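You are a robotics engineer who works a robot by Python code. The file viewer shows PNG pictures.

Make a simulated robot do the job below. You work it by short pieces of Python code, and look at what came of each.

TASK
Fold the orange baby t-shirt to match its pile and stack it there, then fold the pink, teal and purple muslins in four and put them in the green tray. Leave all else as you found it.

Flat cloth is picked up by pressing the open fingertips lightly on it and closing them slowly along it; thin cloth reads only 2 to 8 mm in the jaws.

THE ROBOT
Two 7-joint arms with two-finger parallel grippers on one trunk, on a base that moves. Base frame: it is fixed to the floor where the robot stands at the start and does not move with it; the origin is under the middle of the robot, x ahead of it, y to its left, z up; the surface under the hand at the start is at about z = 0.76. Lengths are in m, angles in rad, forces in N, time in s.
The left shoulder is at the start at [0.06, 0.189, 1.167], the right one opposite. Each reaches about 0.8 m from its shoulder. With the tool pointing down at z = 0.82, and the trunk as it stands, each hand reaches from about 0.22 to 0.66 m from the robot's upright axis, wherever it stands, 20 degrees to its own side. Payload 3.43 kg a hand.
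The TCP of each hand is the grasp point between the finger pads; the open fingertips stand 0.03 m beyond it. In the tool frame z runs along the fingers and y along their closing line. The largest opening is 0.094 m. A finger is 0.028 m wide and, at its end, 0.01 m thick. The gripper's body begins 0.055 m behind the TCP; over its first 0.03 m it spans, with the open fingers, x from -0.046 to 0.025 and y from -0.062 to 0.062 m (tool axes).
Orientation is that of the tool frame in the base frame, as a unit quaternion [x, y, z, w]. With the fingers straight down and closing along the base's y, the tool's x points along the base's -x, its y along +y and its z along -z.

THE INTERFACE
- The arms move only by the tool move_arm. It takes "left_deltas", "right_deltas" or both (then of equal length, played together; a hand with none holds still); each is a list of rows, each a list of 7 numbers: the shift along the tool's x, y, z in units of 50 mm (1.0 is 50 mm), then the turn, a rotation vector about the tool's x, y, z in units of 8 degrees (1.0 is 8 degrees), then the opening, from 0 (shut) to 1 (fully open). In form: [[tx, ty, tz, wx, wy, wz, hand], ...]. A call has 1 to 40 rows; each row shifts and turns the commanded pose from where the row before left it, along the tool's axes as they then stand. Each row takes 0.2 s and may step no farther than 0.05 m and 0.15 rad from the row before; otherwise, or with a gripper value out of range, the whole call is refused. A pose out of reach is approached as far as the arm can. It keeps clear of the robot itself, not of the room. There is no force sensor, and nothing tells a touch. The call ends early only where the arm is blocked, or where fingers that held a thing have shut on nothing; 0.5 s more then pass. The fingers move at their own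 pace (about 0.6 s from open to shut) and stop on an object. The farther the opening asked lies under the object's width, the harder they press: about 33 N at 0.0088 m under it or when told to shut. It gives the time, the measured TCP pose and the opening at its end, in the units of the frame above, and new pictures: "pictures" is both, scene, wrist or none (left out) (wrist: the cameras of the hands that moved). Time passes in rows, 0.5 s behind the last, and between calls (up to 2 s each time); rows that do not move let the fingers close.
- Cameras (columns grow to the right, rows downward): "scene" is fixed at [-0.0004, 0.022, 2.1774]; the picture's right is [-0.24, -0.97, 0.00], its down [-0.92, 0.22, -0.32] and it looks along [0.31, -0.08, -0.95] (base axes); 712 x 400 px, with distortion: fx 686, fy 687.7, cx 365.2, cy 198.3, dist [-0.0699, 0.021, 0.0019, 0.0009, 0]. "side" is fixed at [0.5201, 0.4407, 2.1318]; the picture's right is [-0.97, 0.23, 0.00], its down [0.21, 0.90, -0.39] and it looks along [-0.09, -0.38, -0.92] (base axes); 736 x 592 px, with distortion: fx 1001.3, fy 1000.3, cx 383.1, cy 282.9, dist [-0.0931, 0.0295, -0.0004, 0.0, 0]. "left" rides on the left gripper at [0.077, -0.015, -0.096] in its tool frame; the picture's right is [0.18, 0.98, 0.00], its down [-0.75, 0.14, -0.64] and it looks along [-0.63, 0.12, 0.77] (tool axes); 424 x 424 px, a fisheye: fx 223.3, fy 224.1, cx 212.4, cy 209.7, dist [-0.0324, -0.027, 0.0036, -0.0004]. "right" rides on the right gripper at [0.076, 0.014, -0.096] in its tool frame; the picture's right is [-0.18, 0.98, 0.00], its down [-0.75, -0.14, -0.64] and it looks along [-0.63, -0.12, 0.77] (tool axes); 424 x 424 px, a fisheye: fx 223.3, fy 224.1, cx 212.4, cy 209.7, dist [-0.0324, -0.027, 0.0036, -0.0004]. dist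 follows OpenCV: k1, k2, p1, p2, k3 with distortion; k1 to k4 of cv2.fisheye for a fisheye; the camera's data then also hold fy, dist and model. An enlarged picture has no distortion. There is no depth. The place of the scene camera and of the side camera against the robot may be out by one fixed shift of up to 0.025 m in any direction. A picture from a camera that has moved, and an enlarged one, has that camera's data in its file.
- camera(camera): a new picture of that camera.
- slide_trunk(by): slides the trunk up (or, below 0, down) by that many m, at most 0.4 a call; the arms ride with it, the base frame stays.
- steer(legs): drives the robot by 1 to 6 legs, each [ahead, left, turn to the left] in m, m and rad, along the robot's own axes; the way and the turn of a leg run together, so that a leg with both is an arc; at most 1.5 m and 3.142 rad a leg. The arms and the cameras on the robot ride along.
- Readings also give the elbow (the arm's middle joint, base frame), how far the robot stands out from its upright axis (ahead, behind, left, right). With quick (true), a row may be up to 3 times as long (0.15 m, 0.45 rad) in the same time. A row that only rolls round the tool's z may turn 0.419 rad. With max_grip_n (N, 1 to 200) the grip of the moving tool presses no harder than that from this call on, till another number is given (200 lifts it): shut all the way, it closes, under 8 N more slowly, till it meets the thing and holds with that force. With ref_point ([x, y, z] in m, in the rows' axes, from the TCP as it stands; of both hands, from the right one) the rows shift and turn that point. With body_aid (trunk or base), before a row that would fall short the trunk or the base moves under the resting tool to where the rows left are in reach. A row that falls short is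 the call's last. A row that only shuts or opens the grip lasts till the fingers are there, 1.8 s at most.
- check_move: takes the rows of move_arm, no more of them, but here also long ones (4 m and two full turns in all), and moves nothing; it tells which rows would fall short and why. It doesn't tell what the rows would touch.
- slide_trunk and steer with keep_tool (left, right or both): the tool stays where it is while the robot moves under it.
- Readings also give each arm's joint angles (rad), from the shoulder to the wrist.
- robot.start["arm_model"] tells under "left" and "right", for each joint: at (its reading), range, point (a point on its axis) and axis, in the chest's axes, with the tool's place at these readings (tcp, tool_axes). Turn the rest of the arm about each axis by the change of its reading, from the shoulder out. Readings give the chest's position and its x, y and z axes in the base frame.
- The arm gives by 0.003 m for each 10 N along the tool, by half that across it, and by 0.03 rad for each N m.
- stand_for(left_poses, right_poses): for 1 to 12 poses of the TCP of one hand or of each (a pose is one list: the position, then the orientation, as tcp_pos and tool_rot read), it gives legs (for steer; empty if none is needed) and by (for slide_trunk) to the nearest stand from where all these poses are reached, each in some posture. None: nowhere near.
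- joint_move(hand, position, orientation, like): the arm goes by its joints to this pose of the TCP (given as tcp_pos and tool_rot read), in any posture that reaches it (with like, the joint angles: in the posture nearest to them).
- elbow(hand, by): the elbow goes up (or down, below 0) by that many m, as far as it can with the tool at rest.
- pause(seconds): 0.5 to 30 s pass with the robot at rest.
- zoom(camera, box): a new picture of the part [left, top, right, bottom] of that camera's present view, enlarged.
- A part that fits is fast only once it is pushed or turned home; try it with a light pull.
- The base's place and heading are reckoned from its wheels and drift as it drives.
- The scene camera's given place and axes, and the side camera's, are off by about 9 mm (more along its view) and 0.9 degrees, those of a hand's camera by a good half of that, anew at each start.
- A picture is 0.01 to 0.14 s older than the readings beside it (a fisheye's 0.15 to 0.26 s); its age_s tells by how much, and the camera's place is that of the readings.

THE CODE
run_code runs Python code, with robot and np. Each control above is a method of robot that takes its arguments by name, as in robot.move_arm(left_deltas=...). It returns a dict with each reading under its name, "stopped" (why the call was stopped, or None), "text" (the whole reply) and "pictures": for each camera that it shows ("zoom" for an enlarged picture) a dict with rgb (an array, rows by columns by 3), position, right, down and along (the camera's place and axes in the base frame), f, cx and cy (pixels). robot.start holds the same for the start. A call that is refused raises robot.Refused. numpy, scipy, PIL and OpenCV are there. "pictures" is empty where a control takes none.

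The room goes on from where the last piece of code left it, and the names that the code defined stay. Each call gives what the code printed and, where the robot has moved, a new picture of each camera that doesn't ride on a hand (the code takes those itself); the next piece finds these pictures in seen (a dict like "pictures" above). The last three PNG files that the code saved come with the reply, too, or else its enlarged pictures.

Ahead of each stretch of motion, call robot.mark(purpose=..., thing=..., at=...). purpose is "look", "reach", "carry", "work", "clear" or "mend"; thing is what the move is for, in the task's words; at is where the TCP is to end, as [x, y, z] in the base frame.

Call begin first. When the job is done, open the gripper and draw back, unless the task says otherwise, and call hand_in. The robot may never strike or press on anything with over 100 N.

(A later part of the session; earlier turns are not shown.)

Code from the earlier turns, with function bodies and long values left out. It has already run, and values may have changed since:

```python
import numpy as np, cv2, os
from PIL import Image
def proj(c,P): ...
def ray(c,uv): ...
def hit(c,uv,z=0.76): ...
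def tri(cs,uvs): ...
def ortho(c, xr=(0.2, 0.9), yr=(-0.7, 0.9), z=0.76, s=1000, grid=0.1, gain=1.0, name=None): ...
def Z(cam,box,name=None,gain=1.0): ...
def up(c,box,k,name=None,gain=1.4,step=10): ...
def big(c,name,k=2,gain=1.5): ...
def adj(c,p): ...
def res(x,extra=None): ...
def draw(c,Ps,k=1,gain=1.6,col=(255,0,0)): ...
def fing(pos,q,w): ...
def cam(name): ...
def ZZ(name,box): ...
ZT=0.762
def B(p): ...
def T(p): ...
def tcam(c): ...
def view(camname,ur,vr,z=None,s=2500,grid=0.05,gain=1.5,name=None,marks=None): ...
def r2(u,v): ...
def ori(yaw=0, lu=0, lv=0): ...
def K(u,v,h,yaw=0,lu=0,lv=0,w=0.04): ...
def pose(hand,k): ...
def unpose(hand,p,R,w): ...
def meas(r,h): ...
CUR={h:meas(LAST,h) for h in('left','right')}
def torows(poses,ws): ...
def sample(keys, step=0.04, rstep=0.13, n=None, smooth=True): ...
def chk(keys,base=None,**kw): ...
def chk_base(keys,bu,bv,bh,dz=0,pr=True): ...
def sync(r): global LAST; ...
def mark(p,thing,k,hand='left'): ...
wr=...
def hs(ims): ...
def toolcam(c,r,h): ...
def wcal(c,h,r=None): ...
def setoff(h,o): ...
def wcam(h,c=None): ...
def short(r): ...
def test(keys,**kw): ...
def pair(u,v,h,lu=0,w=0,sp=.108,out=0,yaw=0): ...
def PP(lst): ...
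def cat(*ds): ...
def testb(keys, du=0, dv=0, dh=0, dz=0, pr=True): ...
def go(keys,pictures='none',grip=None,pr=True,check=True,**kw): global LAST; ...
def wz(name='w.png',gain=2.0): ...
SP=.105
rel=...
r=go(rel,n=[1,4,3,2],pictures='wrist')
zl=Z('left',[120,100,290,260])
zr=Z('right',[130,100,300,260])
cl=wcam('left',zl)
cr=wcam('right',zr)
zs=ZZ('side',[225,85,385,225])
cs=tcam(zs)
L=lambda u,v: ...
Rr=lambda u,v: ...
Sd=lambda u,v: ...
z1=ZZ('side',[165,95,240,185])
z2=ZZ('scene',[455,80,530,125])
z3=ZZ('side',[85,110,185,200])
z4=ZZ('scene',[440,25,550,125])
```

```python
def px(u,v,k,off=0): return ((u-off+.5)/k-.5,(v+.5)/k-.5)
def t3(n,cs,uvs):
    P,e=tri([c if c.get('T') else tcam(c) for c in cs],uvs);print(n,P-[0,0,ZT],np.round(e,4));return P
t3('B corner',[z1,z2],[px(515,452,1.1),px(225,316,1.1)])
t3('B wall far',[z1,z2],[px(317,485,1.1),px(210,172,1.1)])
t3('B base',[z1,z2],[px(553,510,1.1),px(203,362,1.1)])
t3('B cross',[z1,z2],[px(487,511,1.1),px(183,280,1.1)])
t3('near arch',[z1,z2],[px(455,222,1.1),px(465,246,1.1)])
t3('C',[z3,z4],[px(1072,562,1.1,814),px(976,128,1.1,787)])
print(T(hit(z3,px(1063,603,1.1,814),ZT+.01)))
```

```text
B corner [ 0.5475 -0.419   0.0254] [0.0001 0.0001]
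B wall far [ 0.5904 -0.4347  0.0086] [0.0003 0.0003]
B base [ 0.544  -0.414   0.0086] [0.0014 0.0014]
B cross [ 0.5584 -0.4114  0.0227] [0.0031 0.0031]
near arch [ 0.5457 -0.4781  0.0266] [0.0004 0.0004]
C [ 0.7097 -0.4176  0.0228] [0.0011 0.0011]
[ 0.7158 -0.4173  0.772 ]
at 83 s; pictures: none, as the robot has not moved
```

```python
for lv in(18,22,26,30):
    keys={'left':[K(.50,-.36,.14,-40,-3,lv*.6,.04),K(.56,-.412,.05,-8,-2,lv,.036)]}
    ok=test(cat(keys,{'left':[K(.56,-.416,.008,-8,-2,lv,.036)]}));print(lv,ok)
    if ok:break
LV=lv
mark('reach','pink muslin',keys['left'][-1])
r=go(keys,pictures='wrist');print(r['left_joint angles'])
zl=Z('left',[140,110,290,260]);Image.fromarray(hs([big(r['pictures']['left'],None,2,1.7),big(zl,None,2,1.8)])).save('w.png')
big(ZZ('side',[150,110,260,220]),'a.png',1.2,1.9)
```

```text
15 rows left hand would fall short: row 15 (row 15: joint 6 at its end (1 is at the shoulder); short by 0.014 m and 0.0 rad; the last pose is in reach with the trunk moved by -0.05 m
18 False
22 True
left 13 rows; meas [ 0.5619 -0.4111  0.0486 -8.1196 -1.8518 21.9302  0.0355] err mm [ 1.9  0.9 -1.4]
[-0.497, 1.583, -0.178, 0.777, 0.44, 0.761, 0.154]
at 87 s; pictures: scene, side, w.png, a.png
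```

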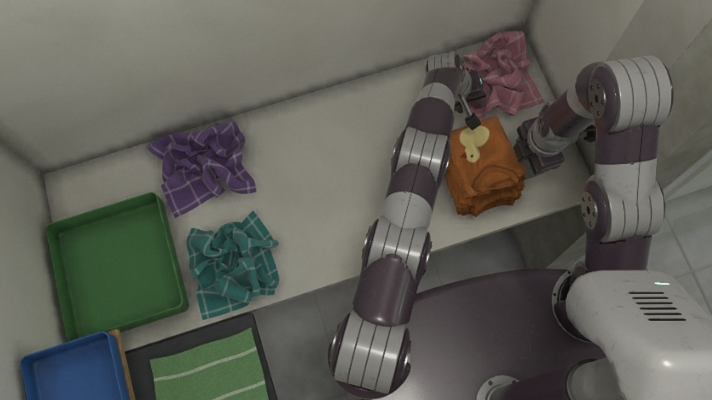

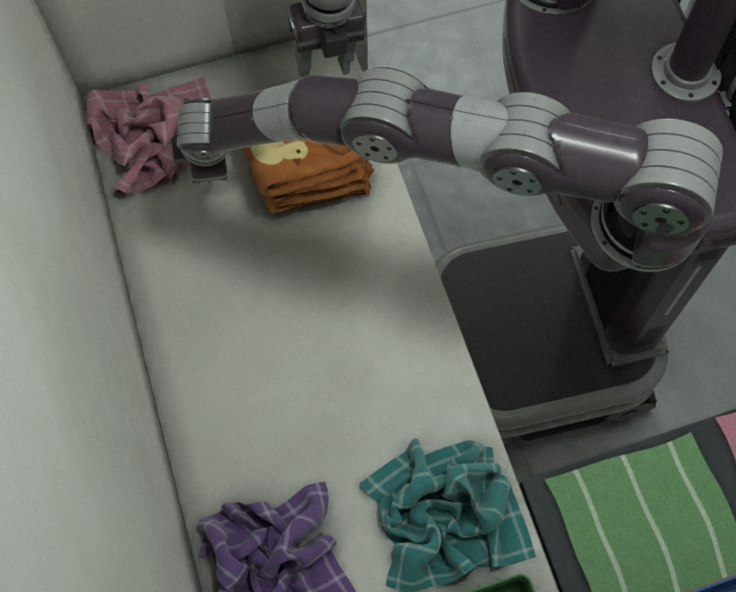

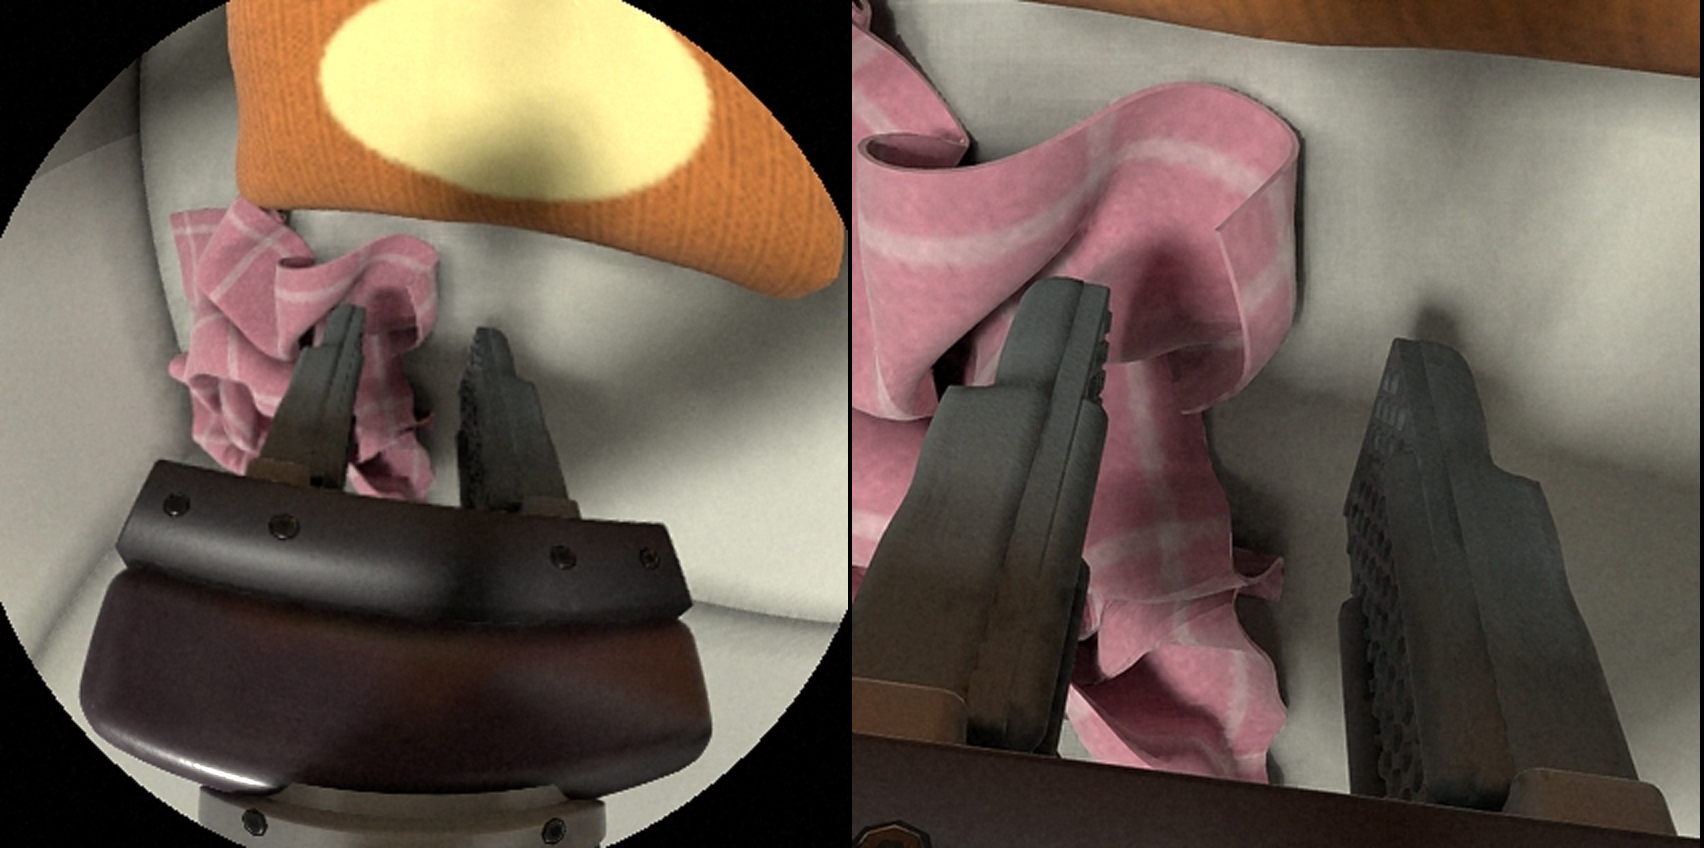

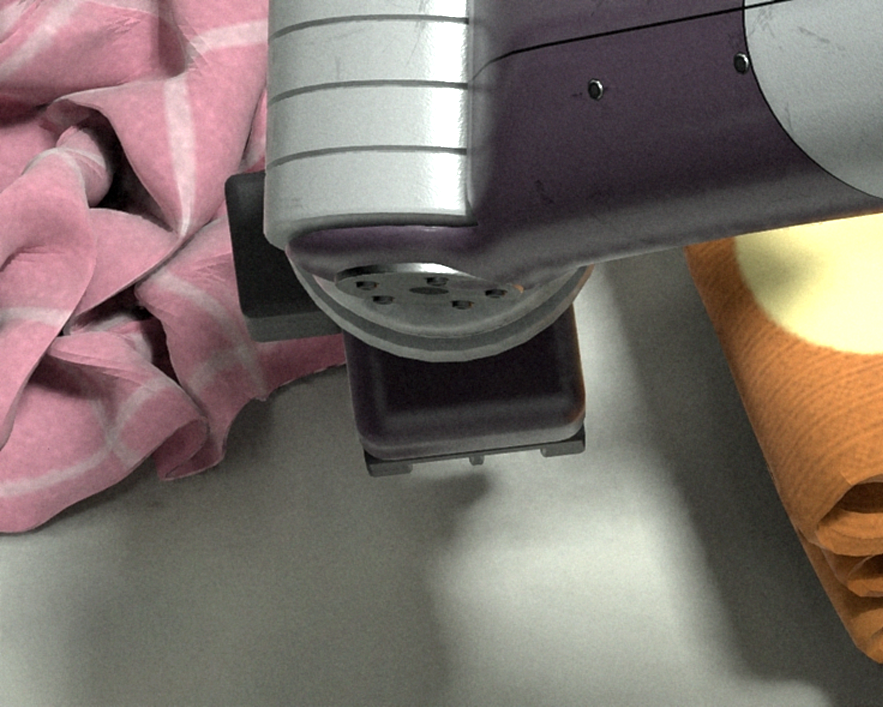

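```python
cl=wcam('left',zl);cl['T']=1
P=np.array([.5475,-.419,ZT+.0254]);d=ray(cl,px(1217,228,2,852))[0];q=cl['position']+d*((P-cl['position'])@d);print('ray passes',q-[0,0,ZT],q-P)
P2=np.array([.5584,-.4114,ZT+.0227]);d=ray(cl,px(1245,322,2,852))[0];print(cl['position']+d*((P2-cl['position'])@d)-[0,0,ZT])
dv=float(np.clip((q-P)[1],-.006,.006));du=float(np.clip((q-P)[0],-.006,.006))
keys={'left':[K(.558+du,-.416+dv,.012,-5,-2,LV+1,.034)]}
r=go(keys,step=.015,pictures='wrist')
zl=Z('left',[140,110,290,260]);Image.fromarray(hs([big(r['pictures']['left'],None,2,1.7),big(zl,None,2,1.8)])).save('w.png')
```

```text
ray passes [ 0.5489 -0.4232  0.0279] [ 0.0014 -0.0042  0.0025]
[ 0.5625 -0.4184  0.0279]
left 3 rows; meas [ 0.5612 -0.4184  0.0139 -4.9661 -1.9036 22.8696  0.0355] err mm [1.8 1.8 1.9]
at 88 s; pictures: scene, side, w.png
```

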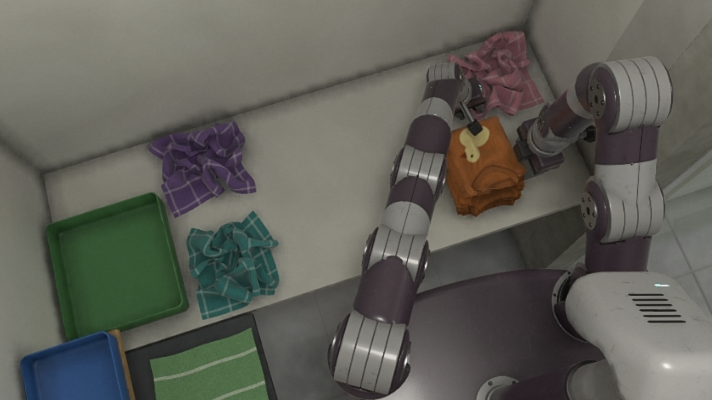

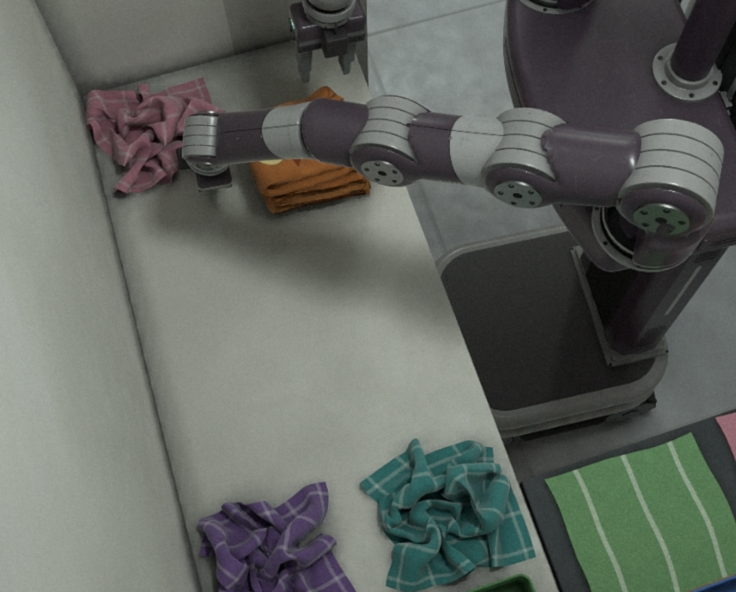

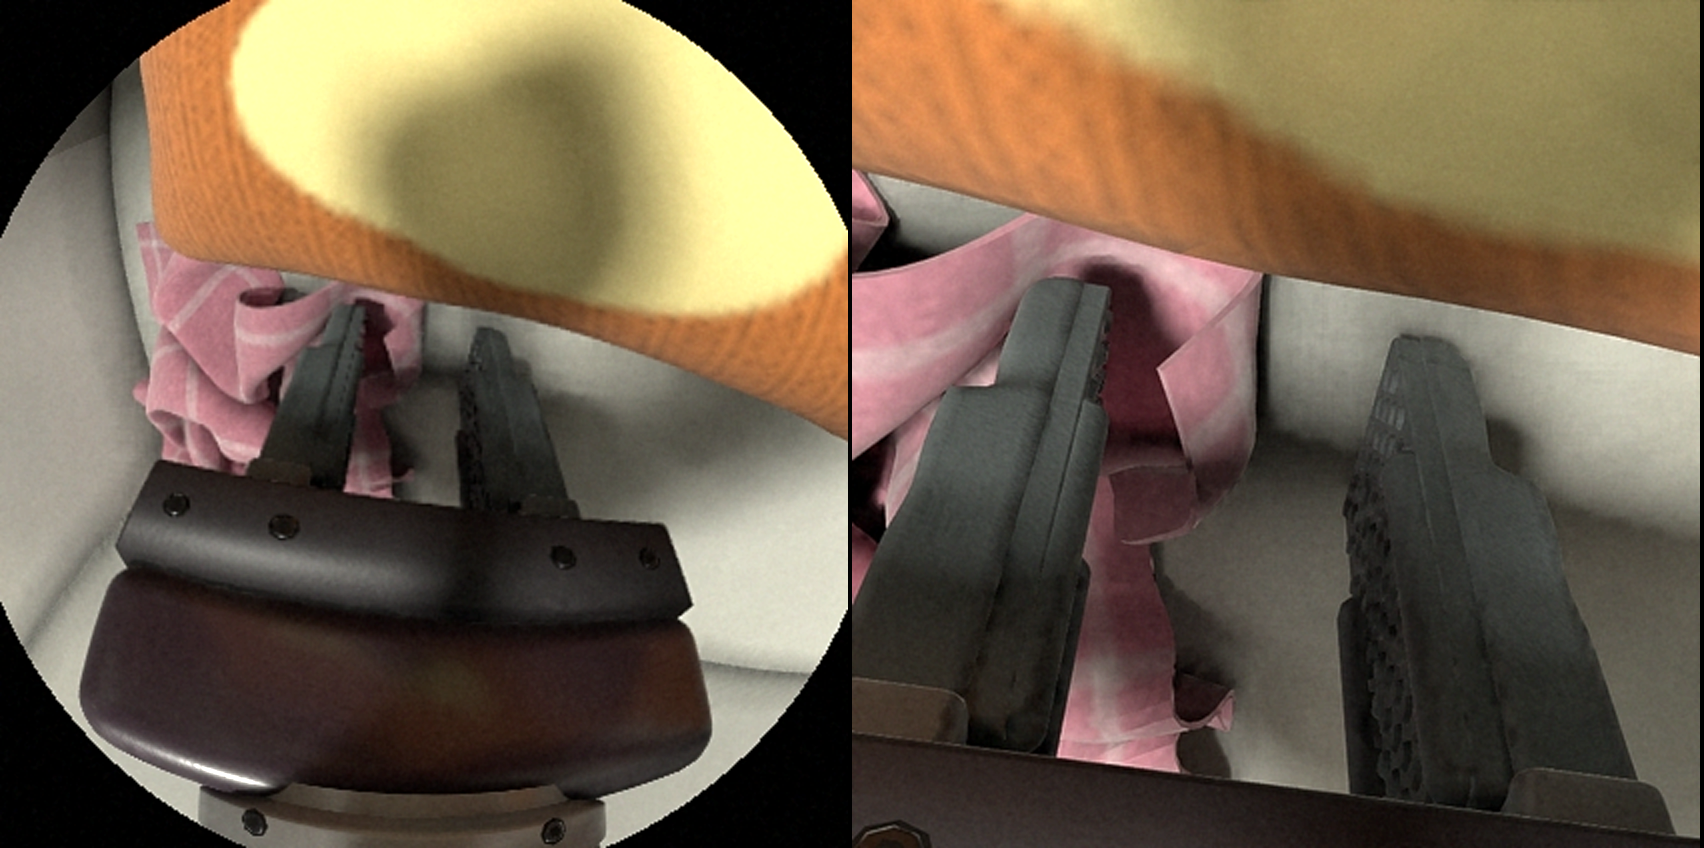

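```python
k=CUR['left'].copy();k[1]-=.003;k[2]=.008;k[6]=0
r=go({'left':[k]},n=[5])
big(Z('left',[150,110,280,240]),'w.png',2,1.9)
```

```text
left 5 rows; meas [ 0.5615 -0.4226  0.0082 -4.9661 -2.1228 23.0009  0.002 ] err mm [2.1 0.6 0.2]
at 89 s; pictures: scene, side, w.png
```

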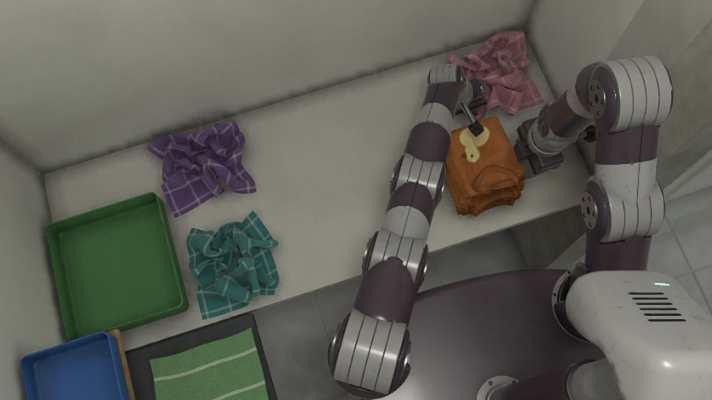

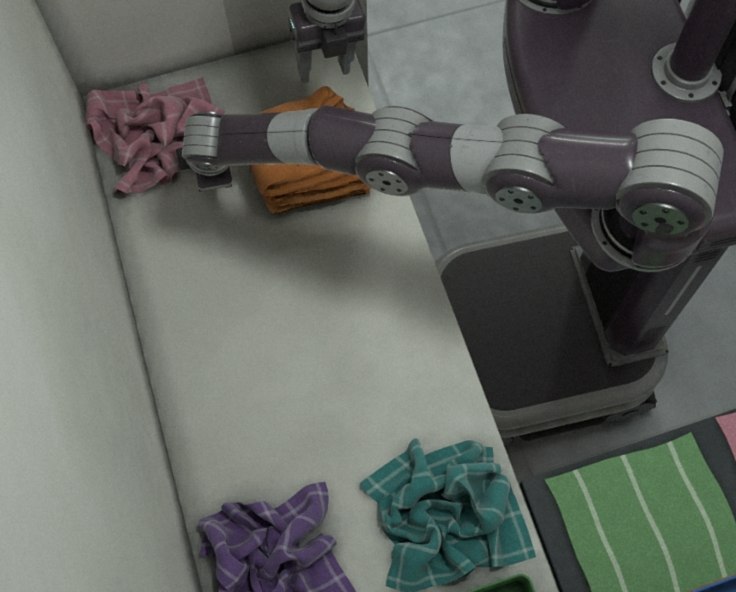

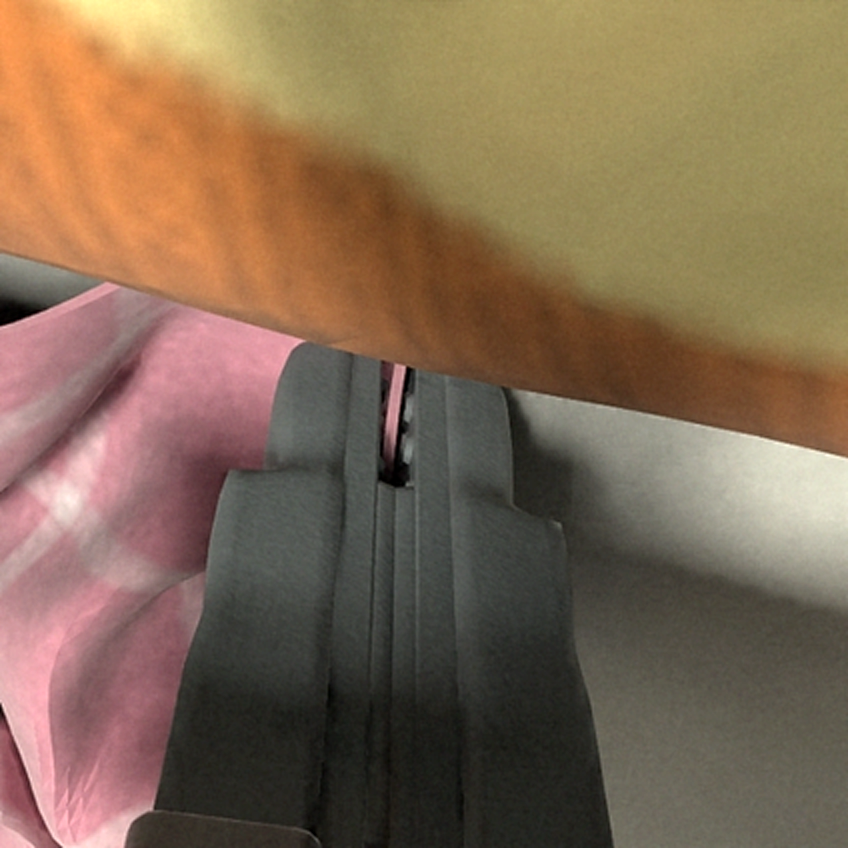

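```python
keys={'left':[K(.562,-.39,.04,-8,-2,22,0),K(.565,-.27,.06,-25,-2,12,0),K(.53,-.10,.06,-50,0,3,0),K(.46,0.0,.05,-62,0,0,0)]}
mark('work','pink muslin',keys['left'][-1])
r=go(keys,step=.03,pictures='wrist')
a,zs=view('side',(0.40,0.74),(-0.50,0.05),s=2600,name='a.png',gain=1.7);wr(r)
```

```text
left 17 rows; meas [  0.4612   0.0023   0.0485 -62.0733   0.127    0.1909   0.002 ] err mm [ 1.2  2.3 -1.5]
Traceback (most recent call last):
  File "code55", line 5, in <module>
    a,zs=view('side',(0.40,0.74),(-0.50,0.05),s=2600,name='a.png',gain=1.7);wr(r)
                                                                            ~~^^^
  File "code13", line 8, in wr
    Image.fromarray(np.hstack([big(r['pictures'][h] if r else cam(h),None,k,gain) for h in hands])).save(name)
                                   ~~~~~~~~~~~~~^^^
KeyError: 'right'
at 93 s; pictures: scene, side, a.png
```

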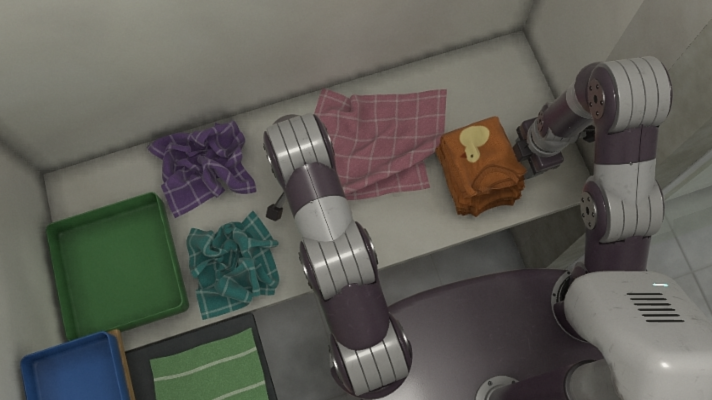

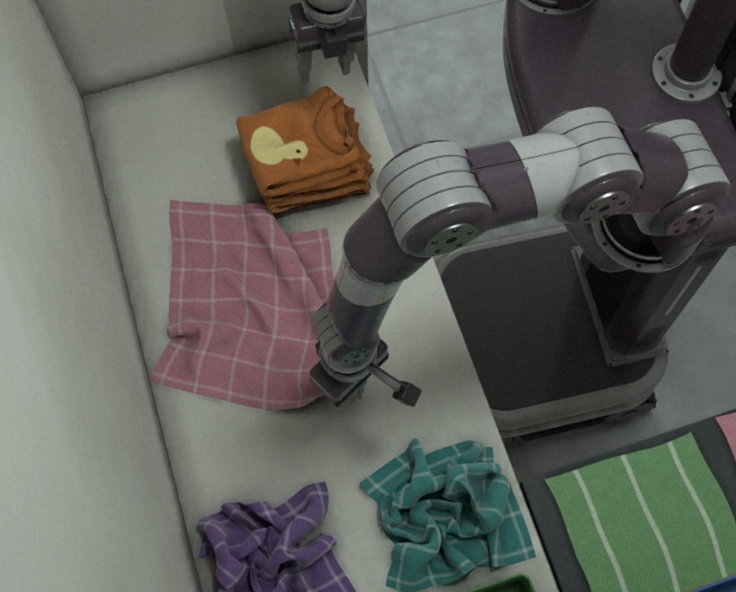

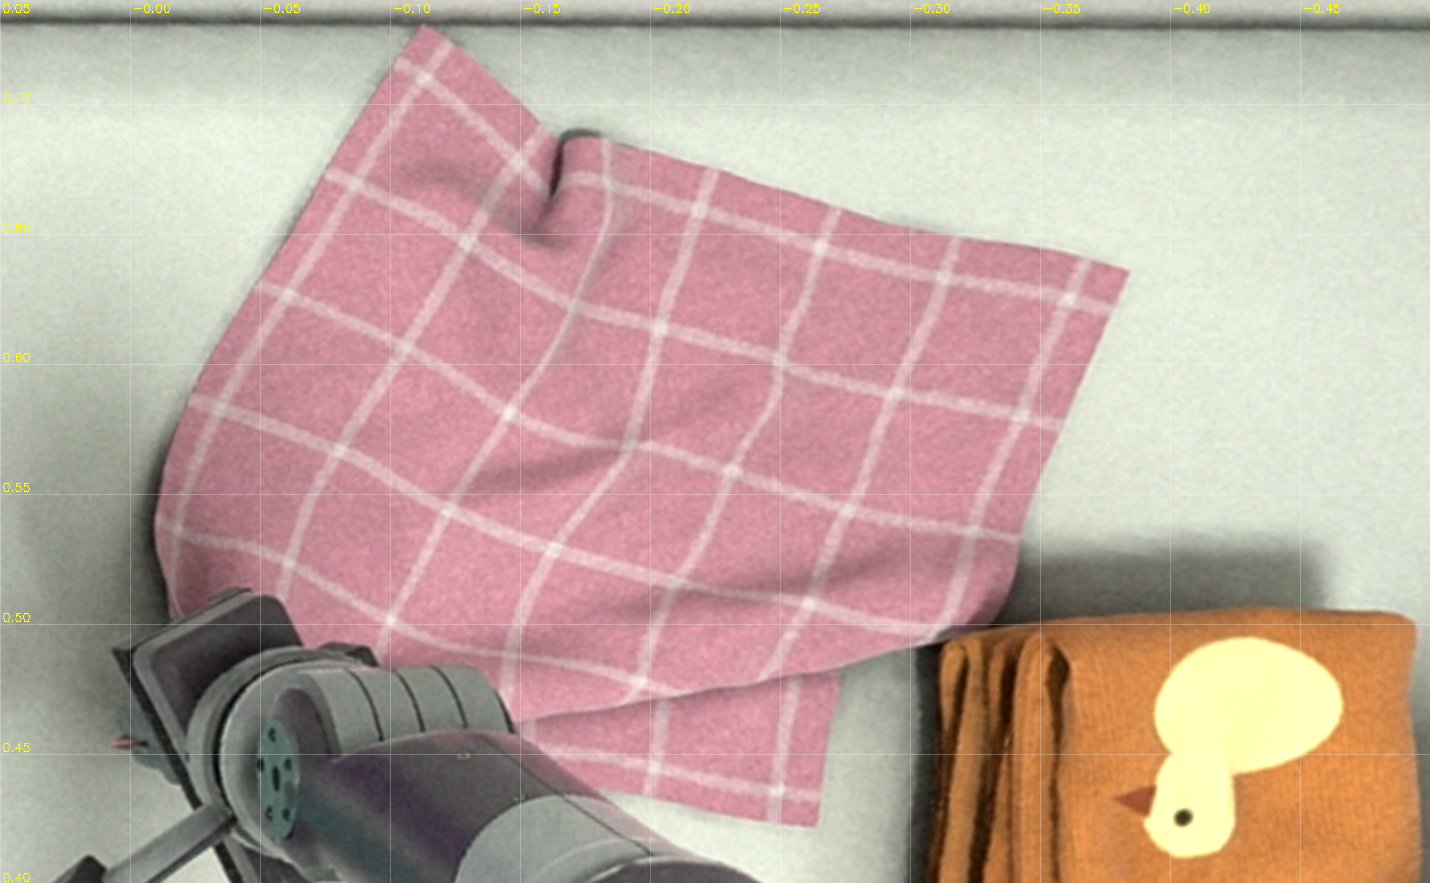

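```python
def wr(r=None,name='w.png',k=2,gain=1.6,hands=('left','right')):
    Image.fromarray(np.hstack([big(r['pictures'][h] if r and h in r['pictures'] else cam(h),None,k,gain) for h in hands])).save(name)
keys={'left':[K(.462,.012,.03,-35,0,8,0),K(.465,.018,.012,-15,0,15,0),K(.465,.024,.014,-15,0,15,.022),K(.462,.03,.045,-35,0,8,.03),K(.455,.02,.045,-98,0,0,.034)],
'right':[K(.38,-.39,.15,88,-4,0,.045),K(.40,-.32,.145,86,-2,0,.04),K(.41,-.28,.13,84,-1,0,.036),K(.425,-.25,.09,82,0,0,.034),K(.433,-.245,.045,82,0,0,.034)]}
r=go(keys,n=[0,0,3,0,0],pictures='wrist',rstep=.14)
a,zs=view('side',(0.36,0.74),(-0.42,0.10),s=2600,name='a.png',gain=1.7);wr(r)
```

```text
left 24 rows; meas [  0.457    0.021    0.0432 -98.1168   0.      -0.       0.0335] err mm [ 2.   1.  -1.8]
right 24 rows; meas [ 0.4334 -0.2435  0.0447 82.2071  0.     -0.      0.0351] err mm [ 0.4  1.5 -0.3]
at 99 s; pictures: scene, side, a.png, w.png
```

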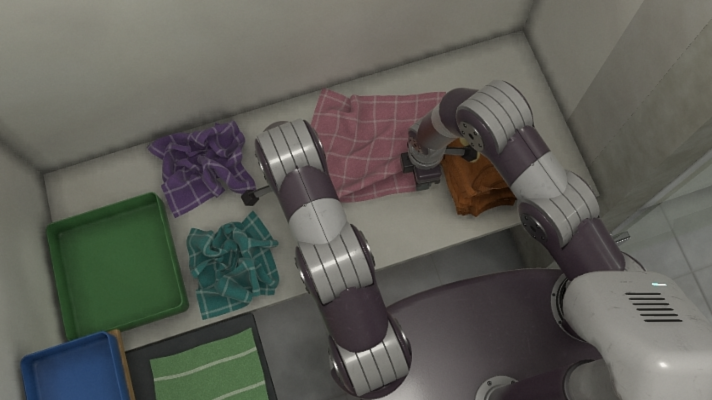

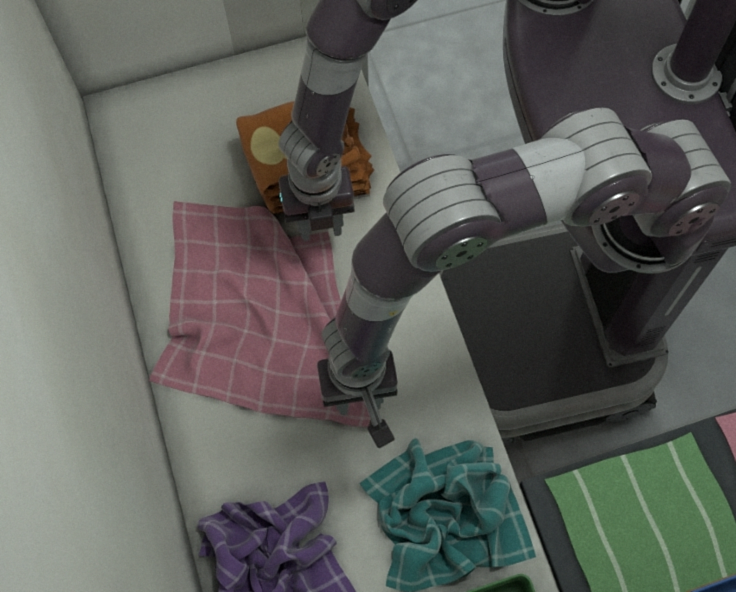

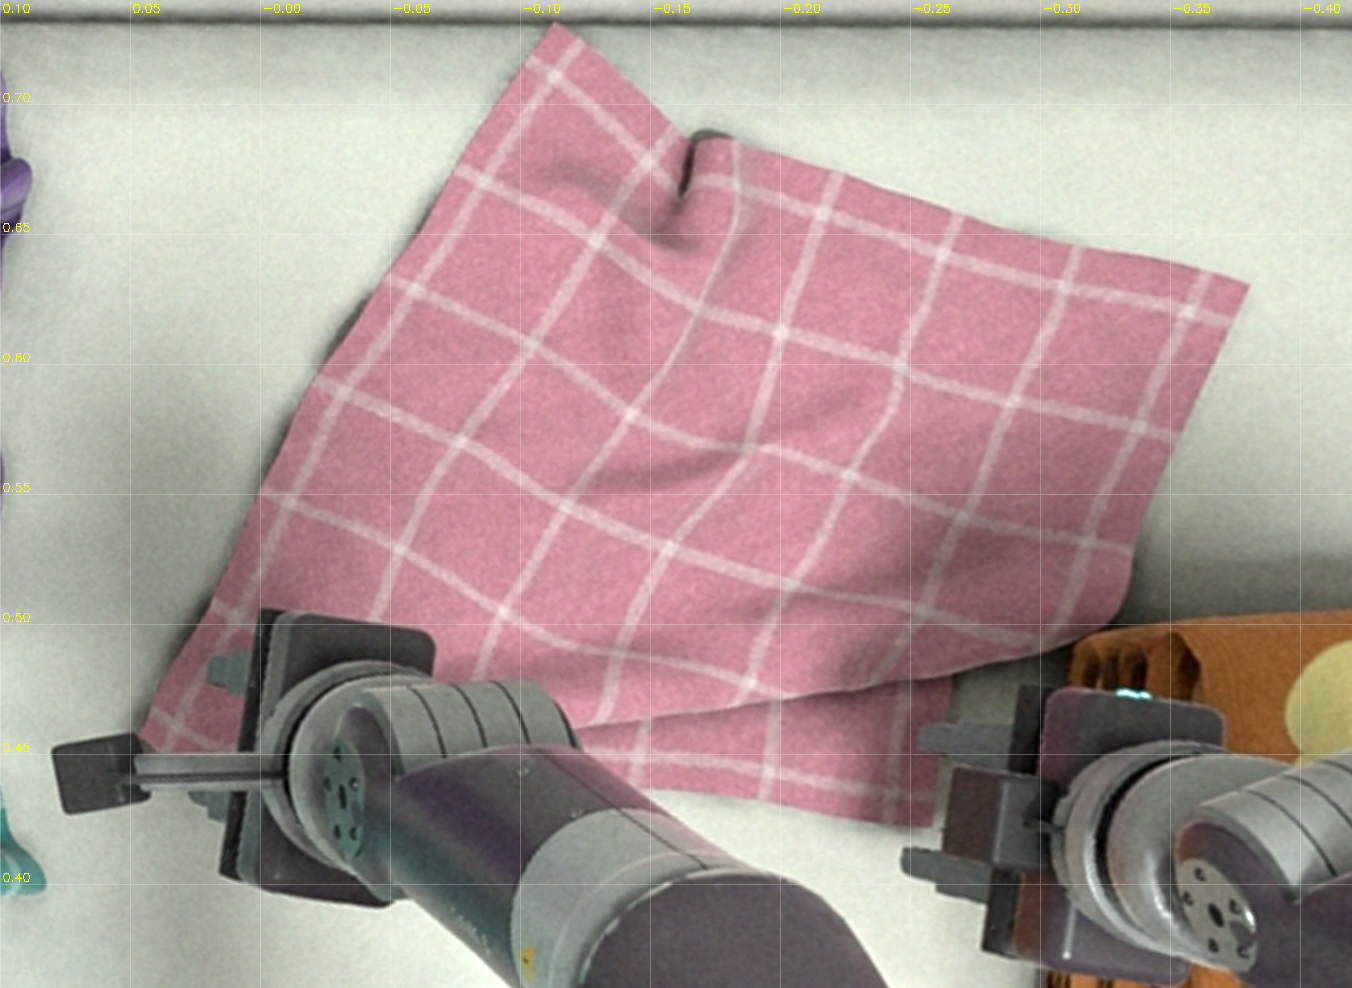

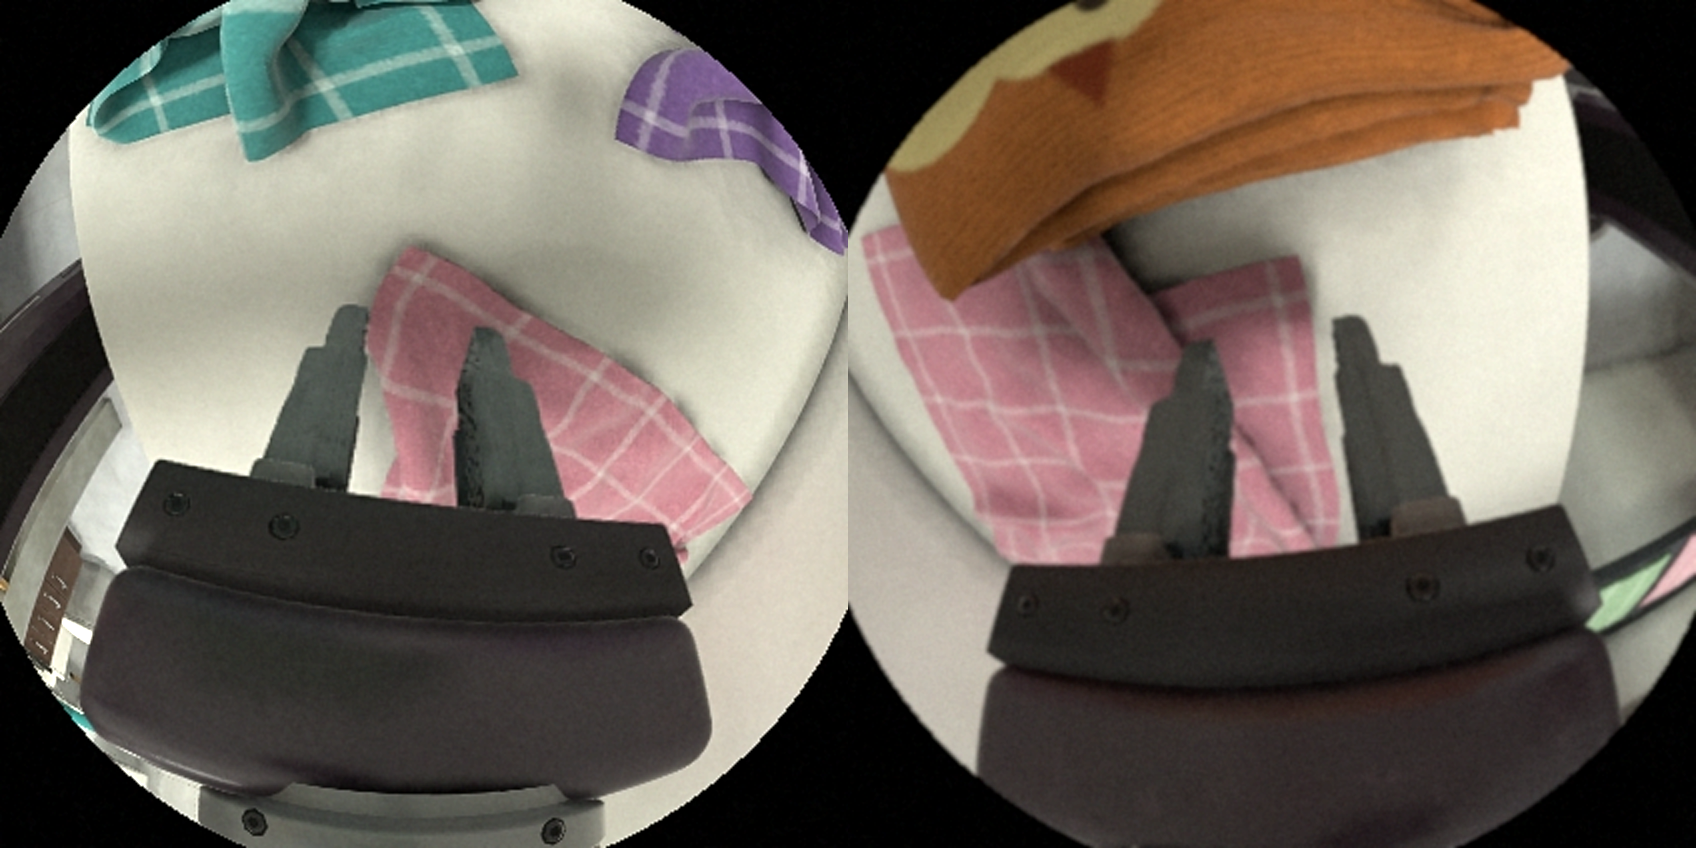

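```python
def wortho(hand,u,v,half=.06,z=.002,s=6500,gain=1.7,grid=.01):
    c=wcam(hand);uv=proj(c,[[u+a*half,v+b*half,ZT+z] for a in(-1,0,1) for b in(-1,0,1)]);uv=np.clip(uv,20,404)
    l,t=uv.min(0);r_,b=uv.max(0);m=max(r_-l,b-t)/2;cx,cy=(l+r_)/2,(t+b)/2
    cz=wcam(hand,Z(hand,[max(cx-m,0),max(cy-m,0),min(cx+m,424),min(cy+m,424)]))
    return ortho(cz,(u-half,u+half),(v-half,v+half),ZT+z,s,grid,gain)
Image.fromarray(hs([wortho('left',.46,.02),wortho('right',.44,-.24)])).save('a.png')
```

```text
at 99 s; pictures: a.png
```

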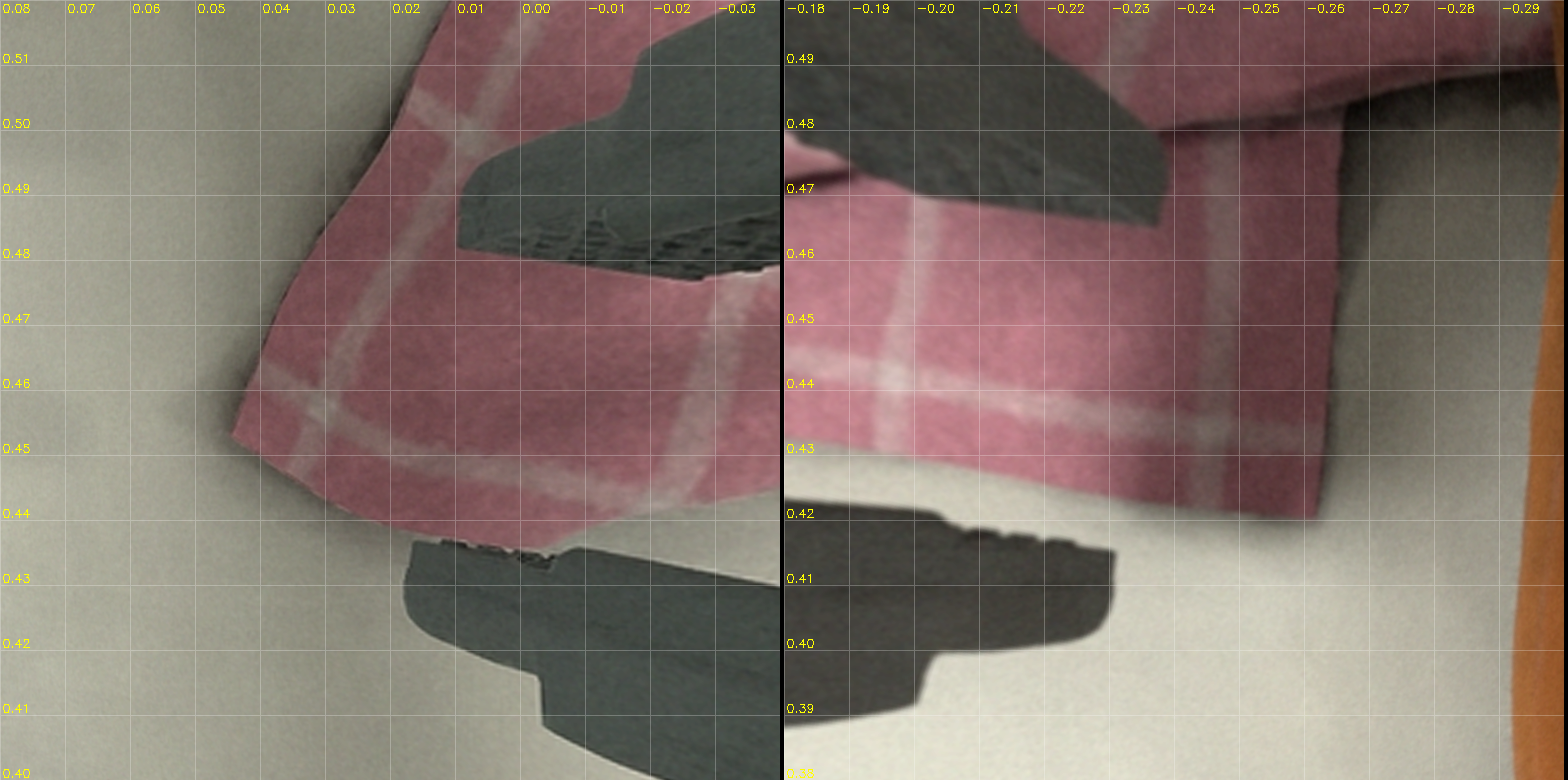

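```python
def edge(c,yaw,side,w=.03,out=.004,inset=.015,h=0.,lean=1.0):
    # pinch of the edge that faces -d, d = direction at yaw from +u; c = corner, side=+1 left corner, -1 right corner
    d=np.array([np.cos(np.radians(yaw)),np.sin(np.radians(yaw))]);n=np.array([-d[1],d[0]])
    p=np.array(c)+d*(w/2-out)-side*n*inset
    return p,d
def pinchkeys(c,yaw,side,hyaw,h,w=.03,out=.004,inset=.015,lean=1.0,keep=.6):
    p,d=edge(c,yaw,side,w,out,inset);l=-lean*d
    a=K(*p,.014,hyaw,*l,w);b=K(*p,h,hyaw,*l,w);c_=K(*(p+d*keep*w/2),h,hyaw,*l,0)
    return a,b,c_
Lp=pinchkeys((.452,.044),-24,1,-114,.0005);Rp=pinchkeys((.420,-.262),-6,-1,84,-.0015)
mark('reach','pink muslin',Lp[1])
r=go({'left':Lp[:2],'right':Rp[:2]},step=[.02,.008]);wz()
```

```text
left 5 rows; meas [   0.4579    0.0264    0.0032 -114.3244   -0.4864    0.3795    0.0296] err mm [1.9 0.5 2.7]
right 5 rows; meas [ 0.433  -0.2477 -0.0011 83.8275 -1.2741  0.2897  0.0289] err mm [0.4 0.5 0.4]
at 101 s; pictures: scene, side, w.png
```

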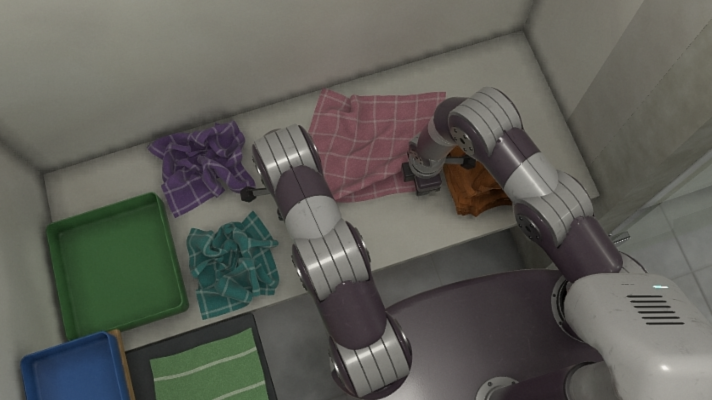

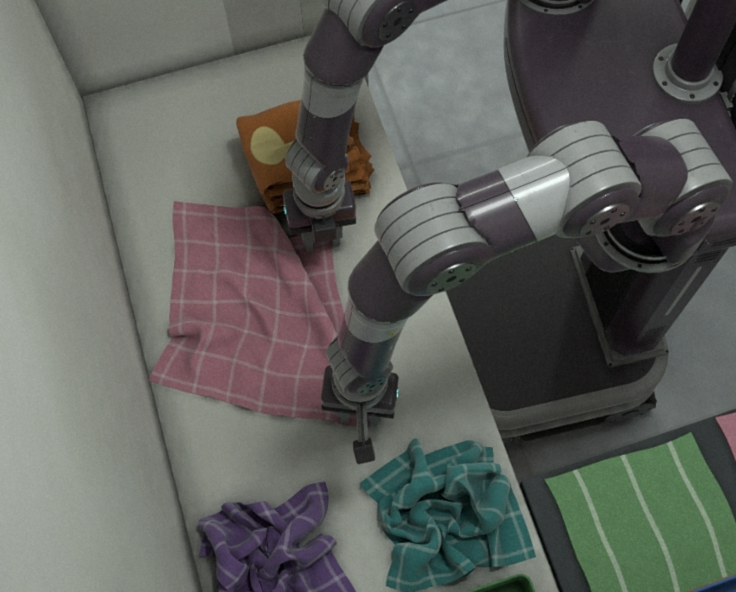

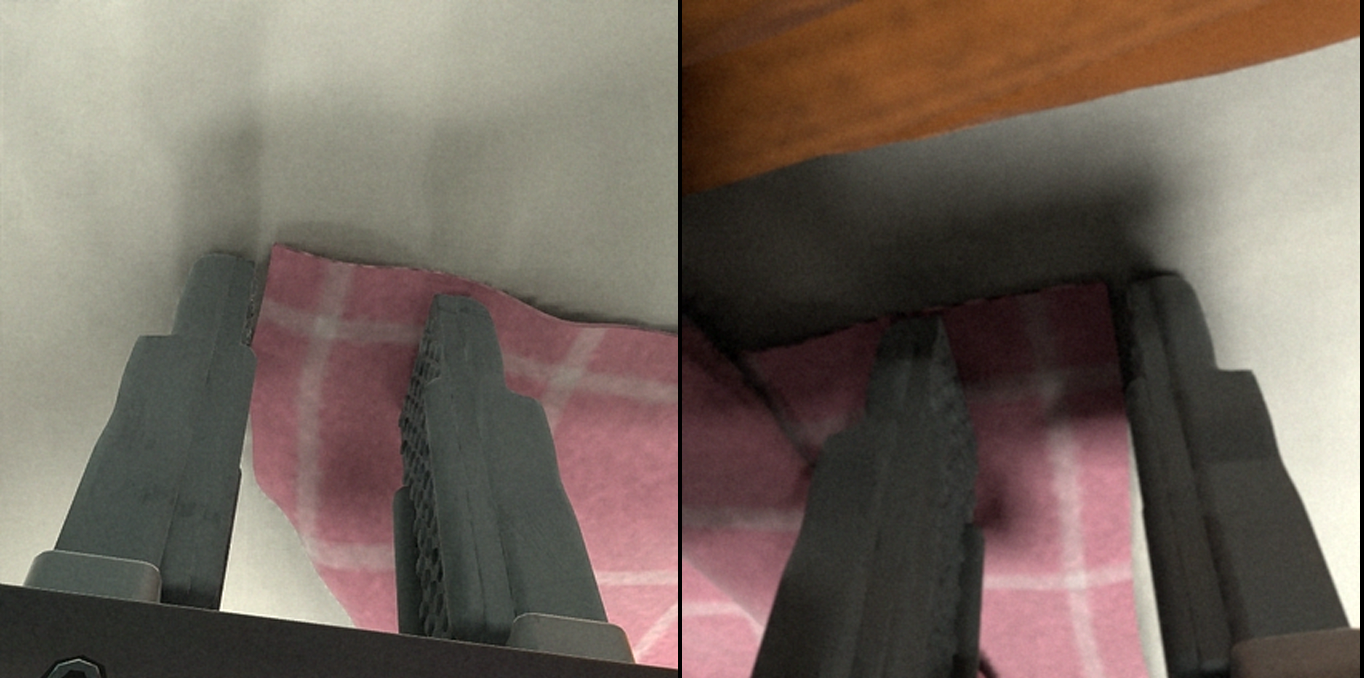

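```python
a=Rp[1].copy();a[2]=-.0035;b=Rp[2].copy();b[2]=-.0035
r=go({'left':[Lp[1],Lp[2]],'right':[a,b]},n=[1,6],smooth=False);wz()
```

```text
left 7 rows; meas [   0.4655    0.0229    0.0032 -114.1646   -0.9983    0.3453    0.0023] err mm [1.3 0.7 2.7]
right 7 rows; meas [ 0.4423 -0.2482 -0.0006 83.6655 -1.1849  0.364   0.0059] err mm [0.8 0.9 2.9]
at 103 s; pictures: scene, side, w.png
```

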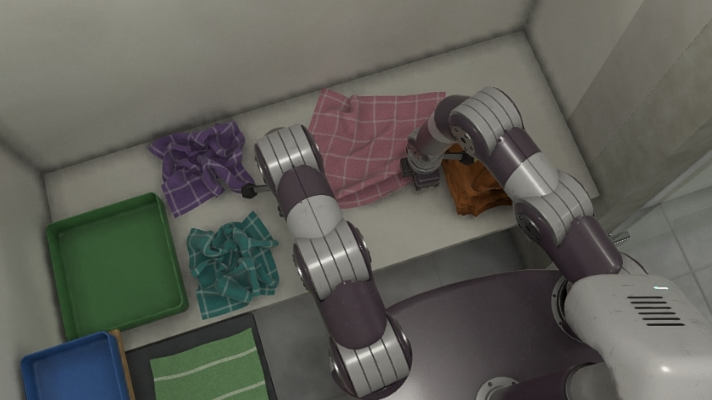

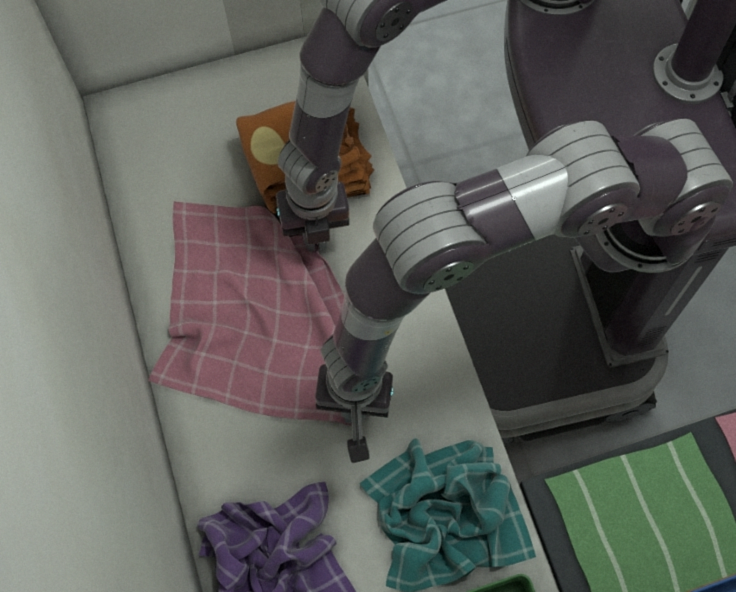

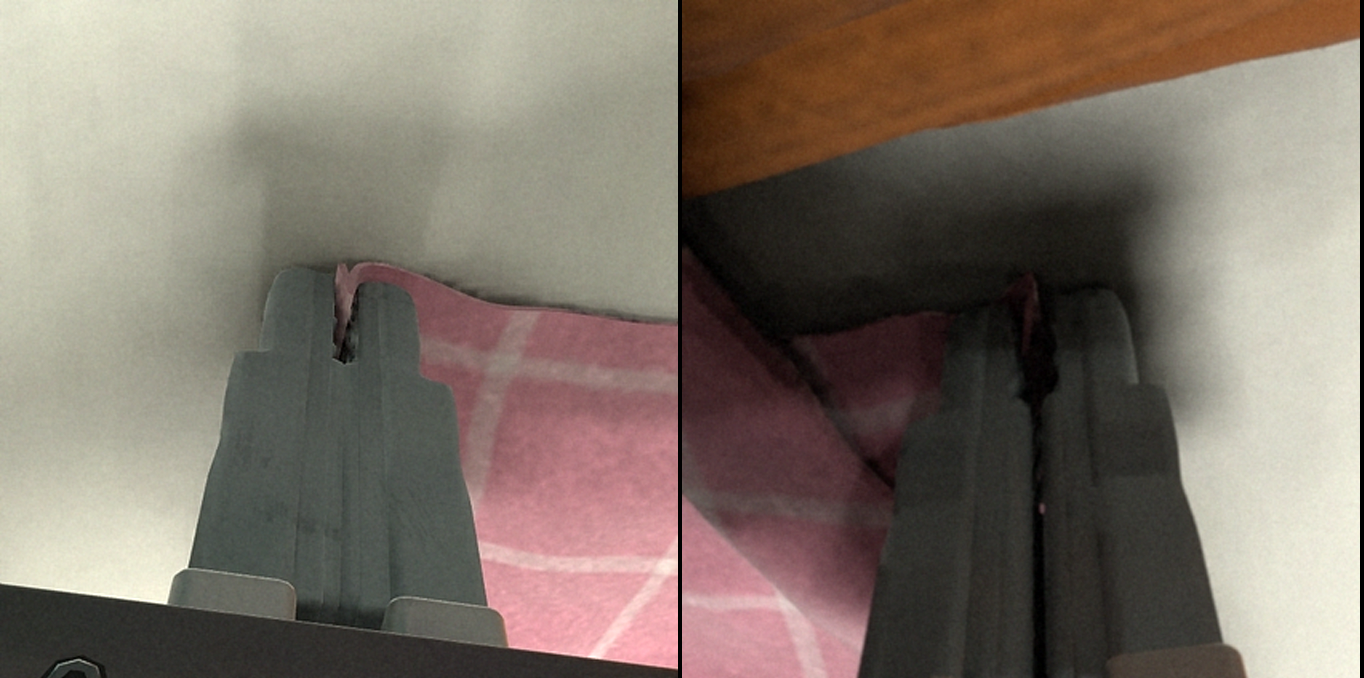

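```python
def dn_(th): 
    d=np.array([np.cos(np.radians(th)),np.sin(np.radians(th))]);return d,np.array([-d[1],d[0]])
def pr_(c,h,th,sp,lean=0,w=0,out=0):
    d,n=dn_(th);c=np.array(c,float)
    return K(*(c+n*sp/2),h,th-90,*(lean*d+out*n),w),K(*(c-n*sp/2),h,th+90,*(lean*d-out*n),w)
def plan1(c,th,lean=-14,sp=.286):
    d,n=dn_(th);c=np.array(c)
    up_=PP([pr_((.46,-.108),.06,-3,.278),pr_(c+.03*d,.2,th*.6,sp,lean*.4),pr_(c+.085*d,.312,th,sp,lean)])
    lay=PP([pr_(c+.06*d,.285,th,sp,lean*.8),pr_(c-.01*d,.205,th,sp,lean*.3),pr_(c-.085*d,.125,th,sp,0)])
    back=PP([pr_(c-.03*d,.095,th,sp,0),pr_(c+.03*d,.045,th,sp,0),pr_(c+.057*d,.012,th,sp,0)])
    return up_,lay,back
def plan2(c,th,sp=.125):
    d,n=dn_(th);c=np.array(c);t2=th-90
    return PP([pr_(c-.15*n,.05,t2,sp,0,.03),pr_(c-.15*n,.002,t2,sp,0,.03),pr_(c,.12,t2,sp),pr_(c+.135*n,.015,t2,sp),pr_(c+.15*n,.04,t2,sp,0,.04),pr_(c+.15*n,.002,t2,sp,0,.04),pr_(c+.08*n,.18,t2+20,sp)])
for th,c in[(20,(.47,-.10)),(30,(.47,-.10)),(35,(.46,-.10))]:
    u_,l_,b_=plan1(c,th);print(th,c,test(cat(u_,l_,b_),step=.05))
    mid=PP([pr_(np.array(c)+(.03,-.05),.06,th-45,.18,0,.03)])
    print('second',testb(cat(b_,mid,plan2(c,th))),testb(cat(mid,plan2(c,th)),.05,.08))
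```

```text
20 (0.47, -0.1) True
(0, 0, 0, 0) ok
(0.05, 0.08, 0, 0) ok
second True True
23 rows right hand would fall short: row 10 (row 10: joint 3, 6 at its end (1 is at the shoulder); short by 0.026 m and 0.035 rad
30 (0.47, -0.1) False
(0, 0, 0, 0) right hand would fall short: row 3 (row 3: joint 6 at its end (1 is at the shoulder); short by 0.014 m and 0.0 rad
(0.05, 0.08, 0, 0) ok
second False True
23 rows right hand would fall short: row 10, 11 (row 10: joint 6 at its end (1 is at the shoulder); short by 0.032 m and 0.052 rad
35 (0.46, -0.1) False
(0, 0, 0, 0) right hand would fall short: row 3 (row 3: joint 6 at its end (1 is at the shoulder); short by 0.017 m and 0.0 rad
(0.05, 0.08, 0, 0) ok
second False True
at 103 s; pictures: scene, side
```

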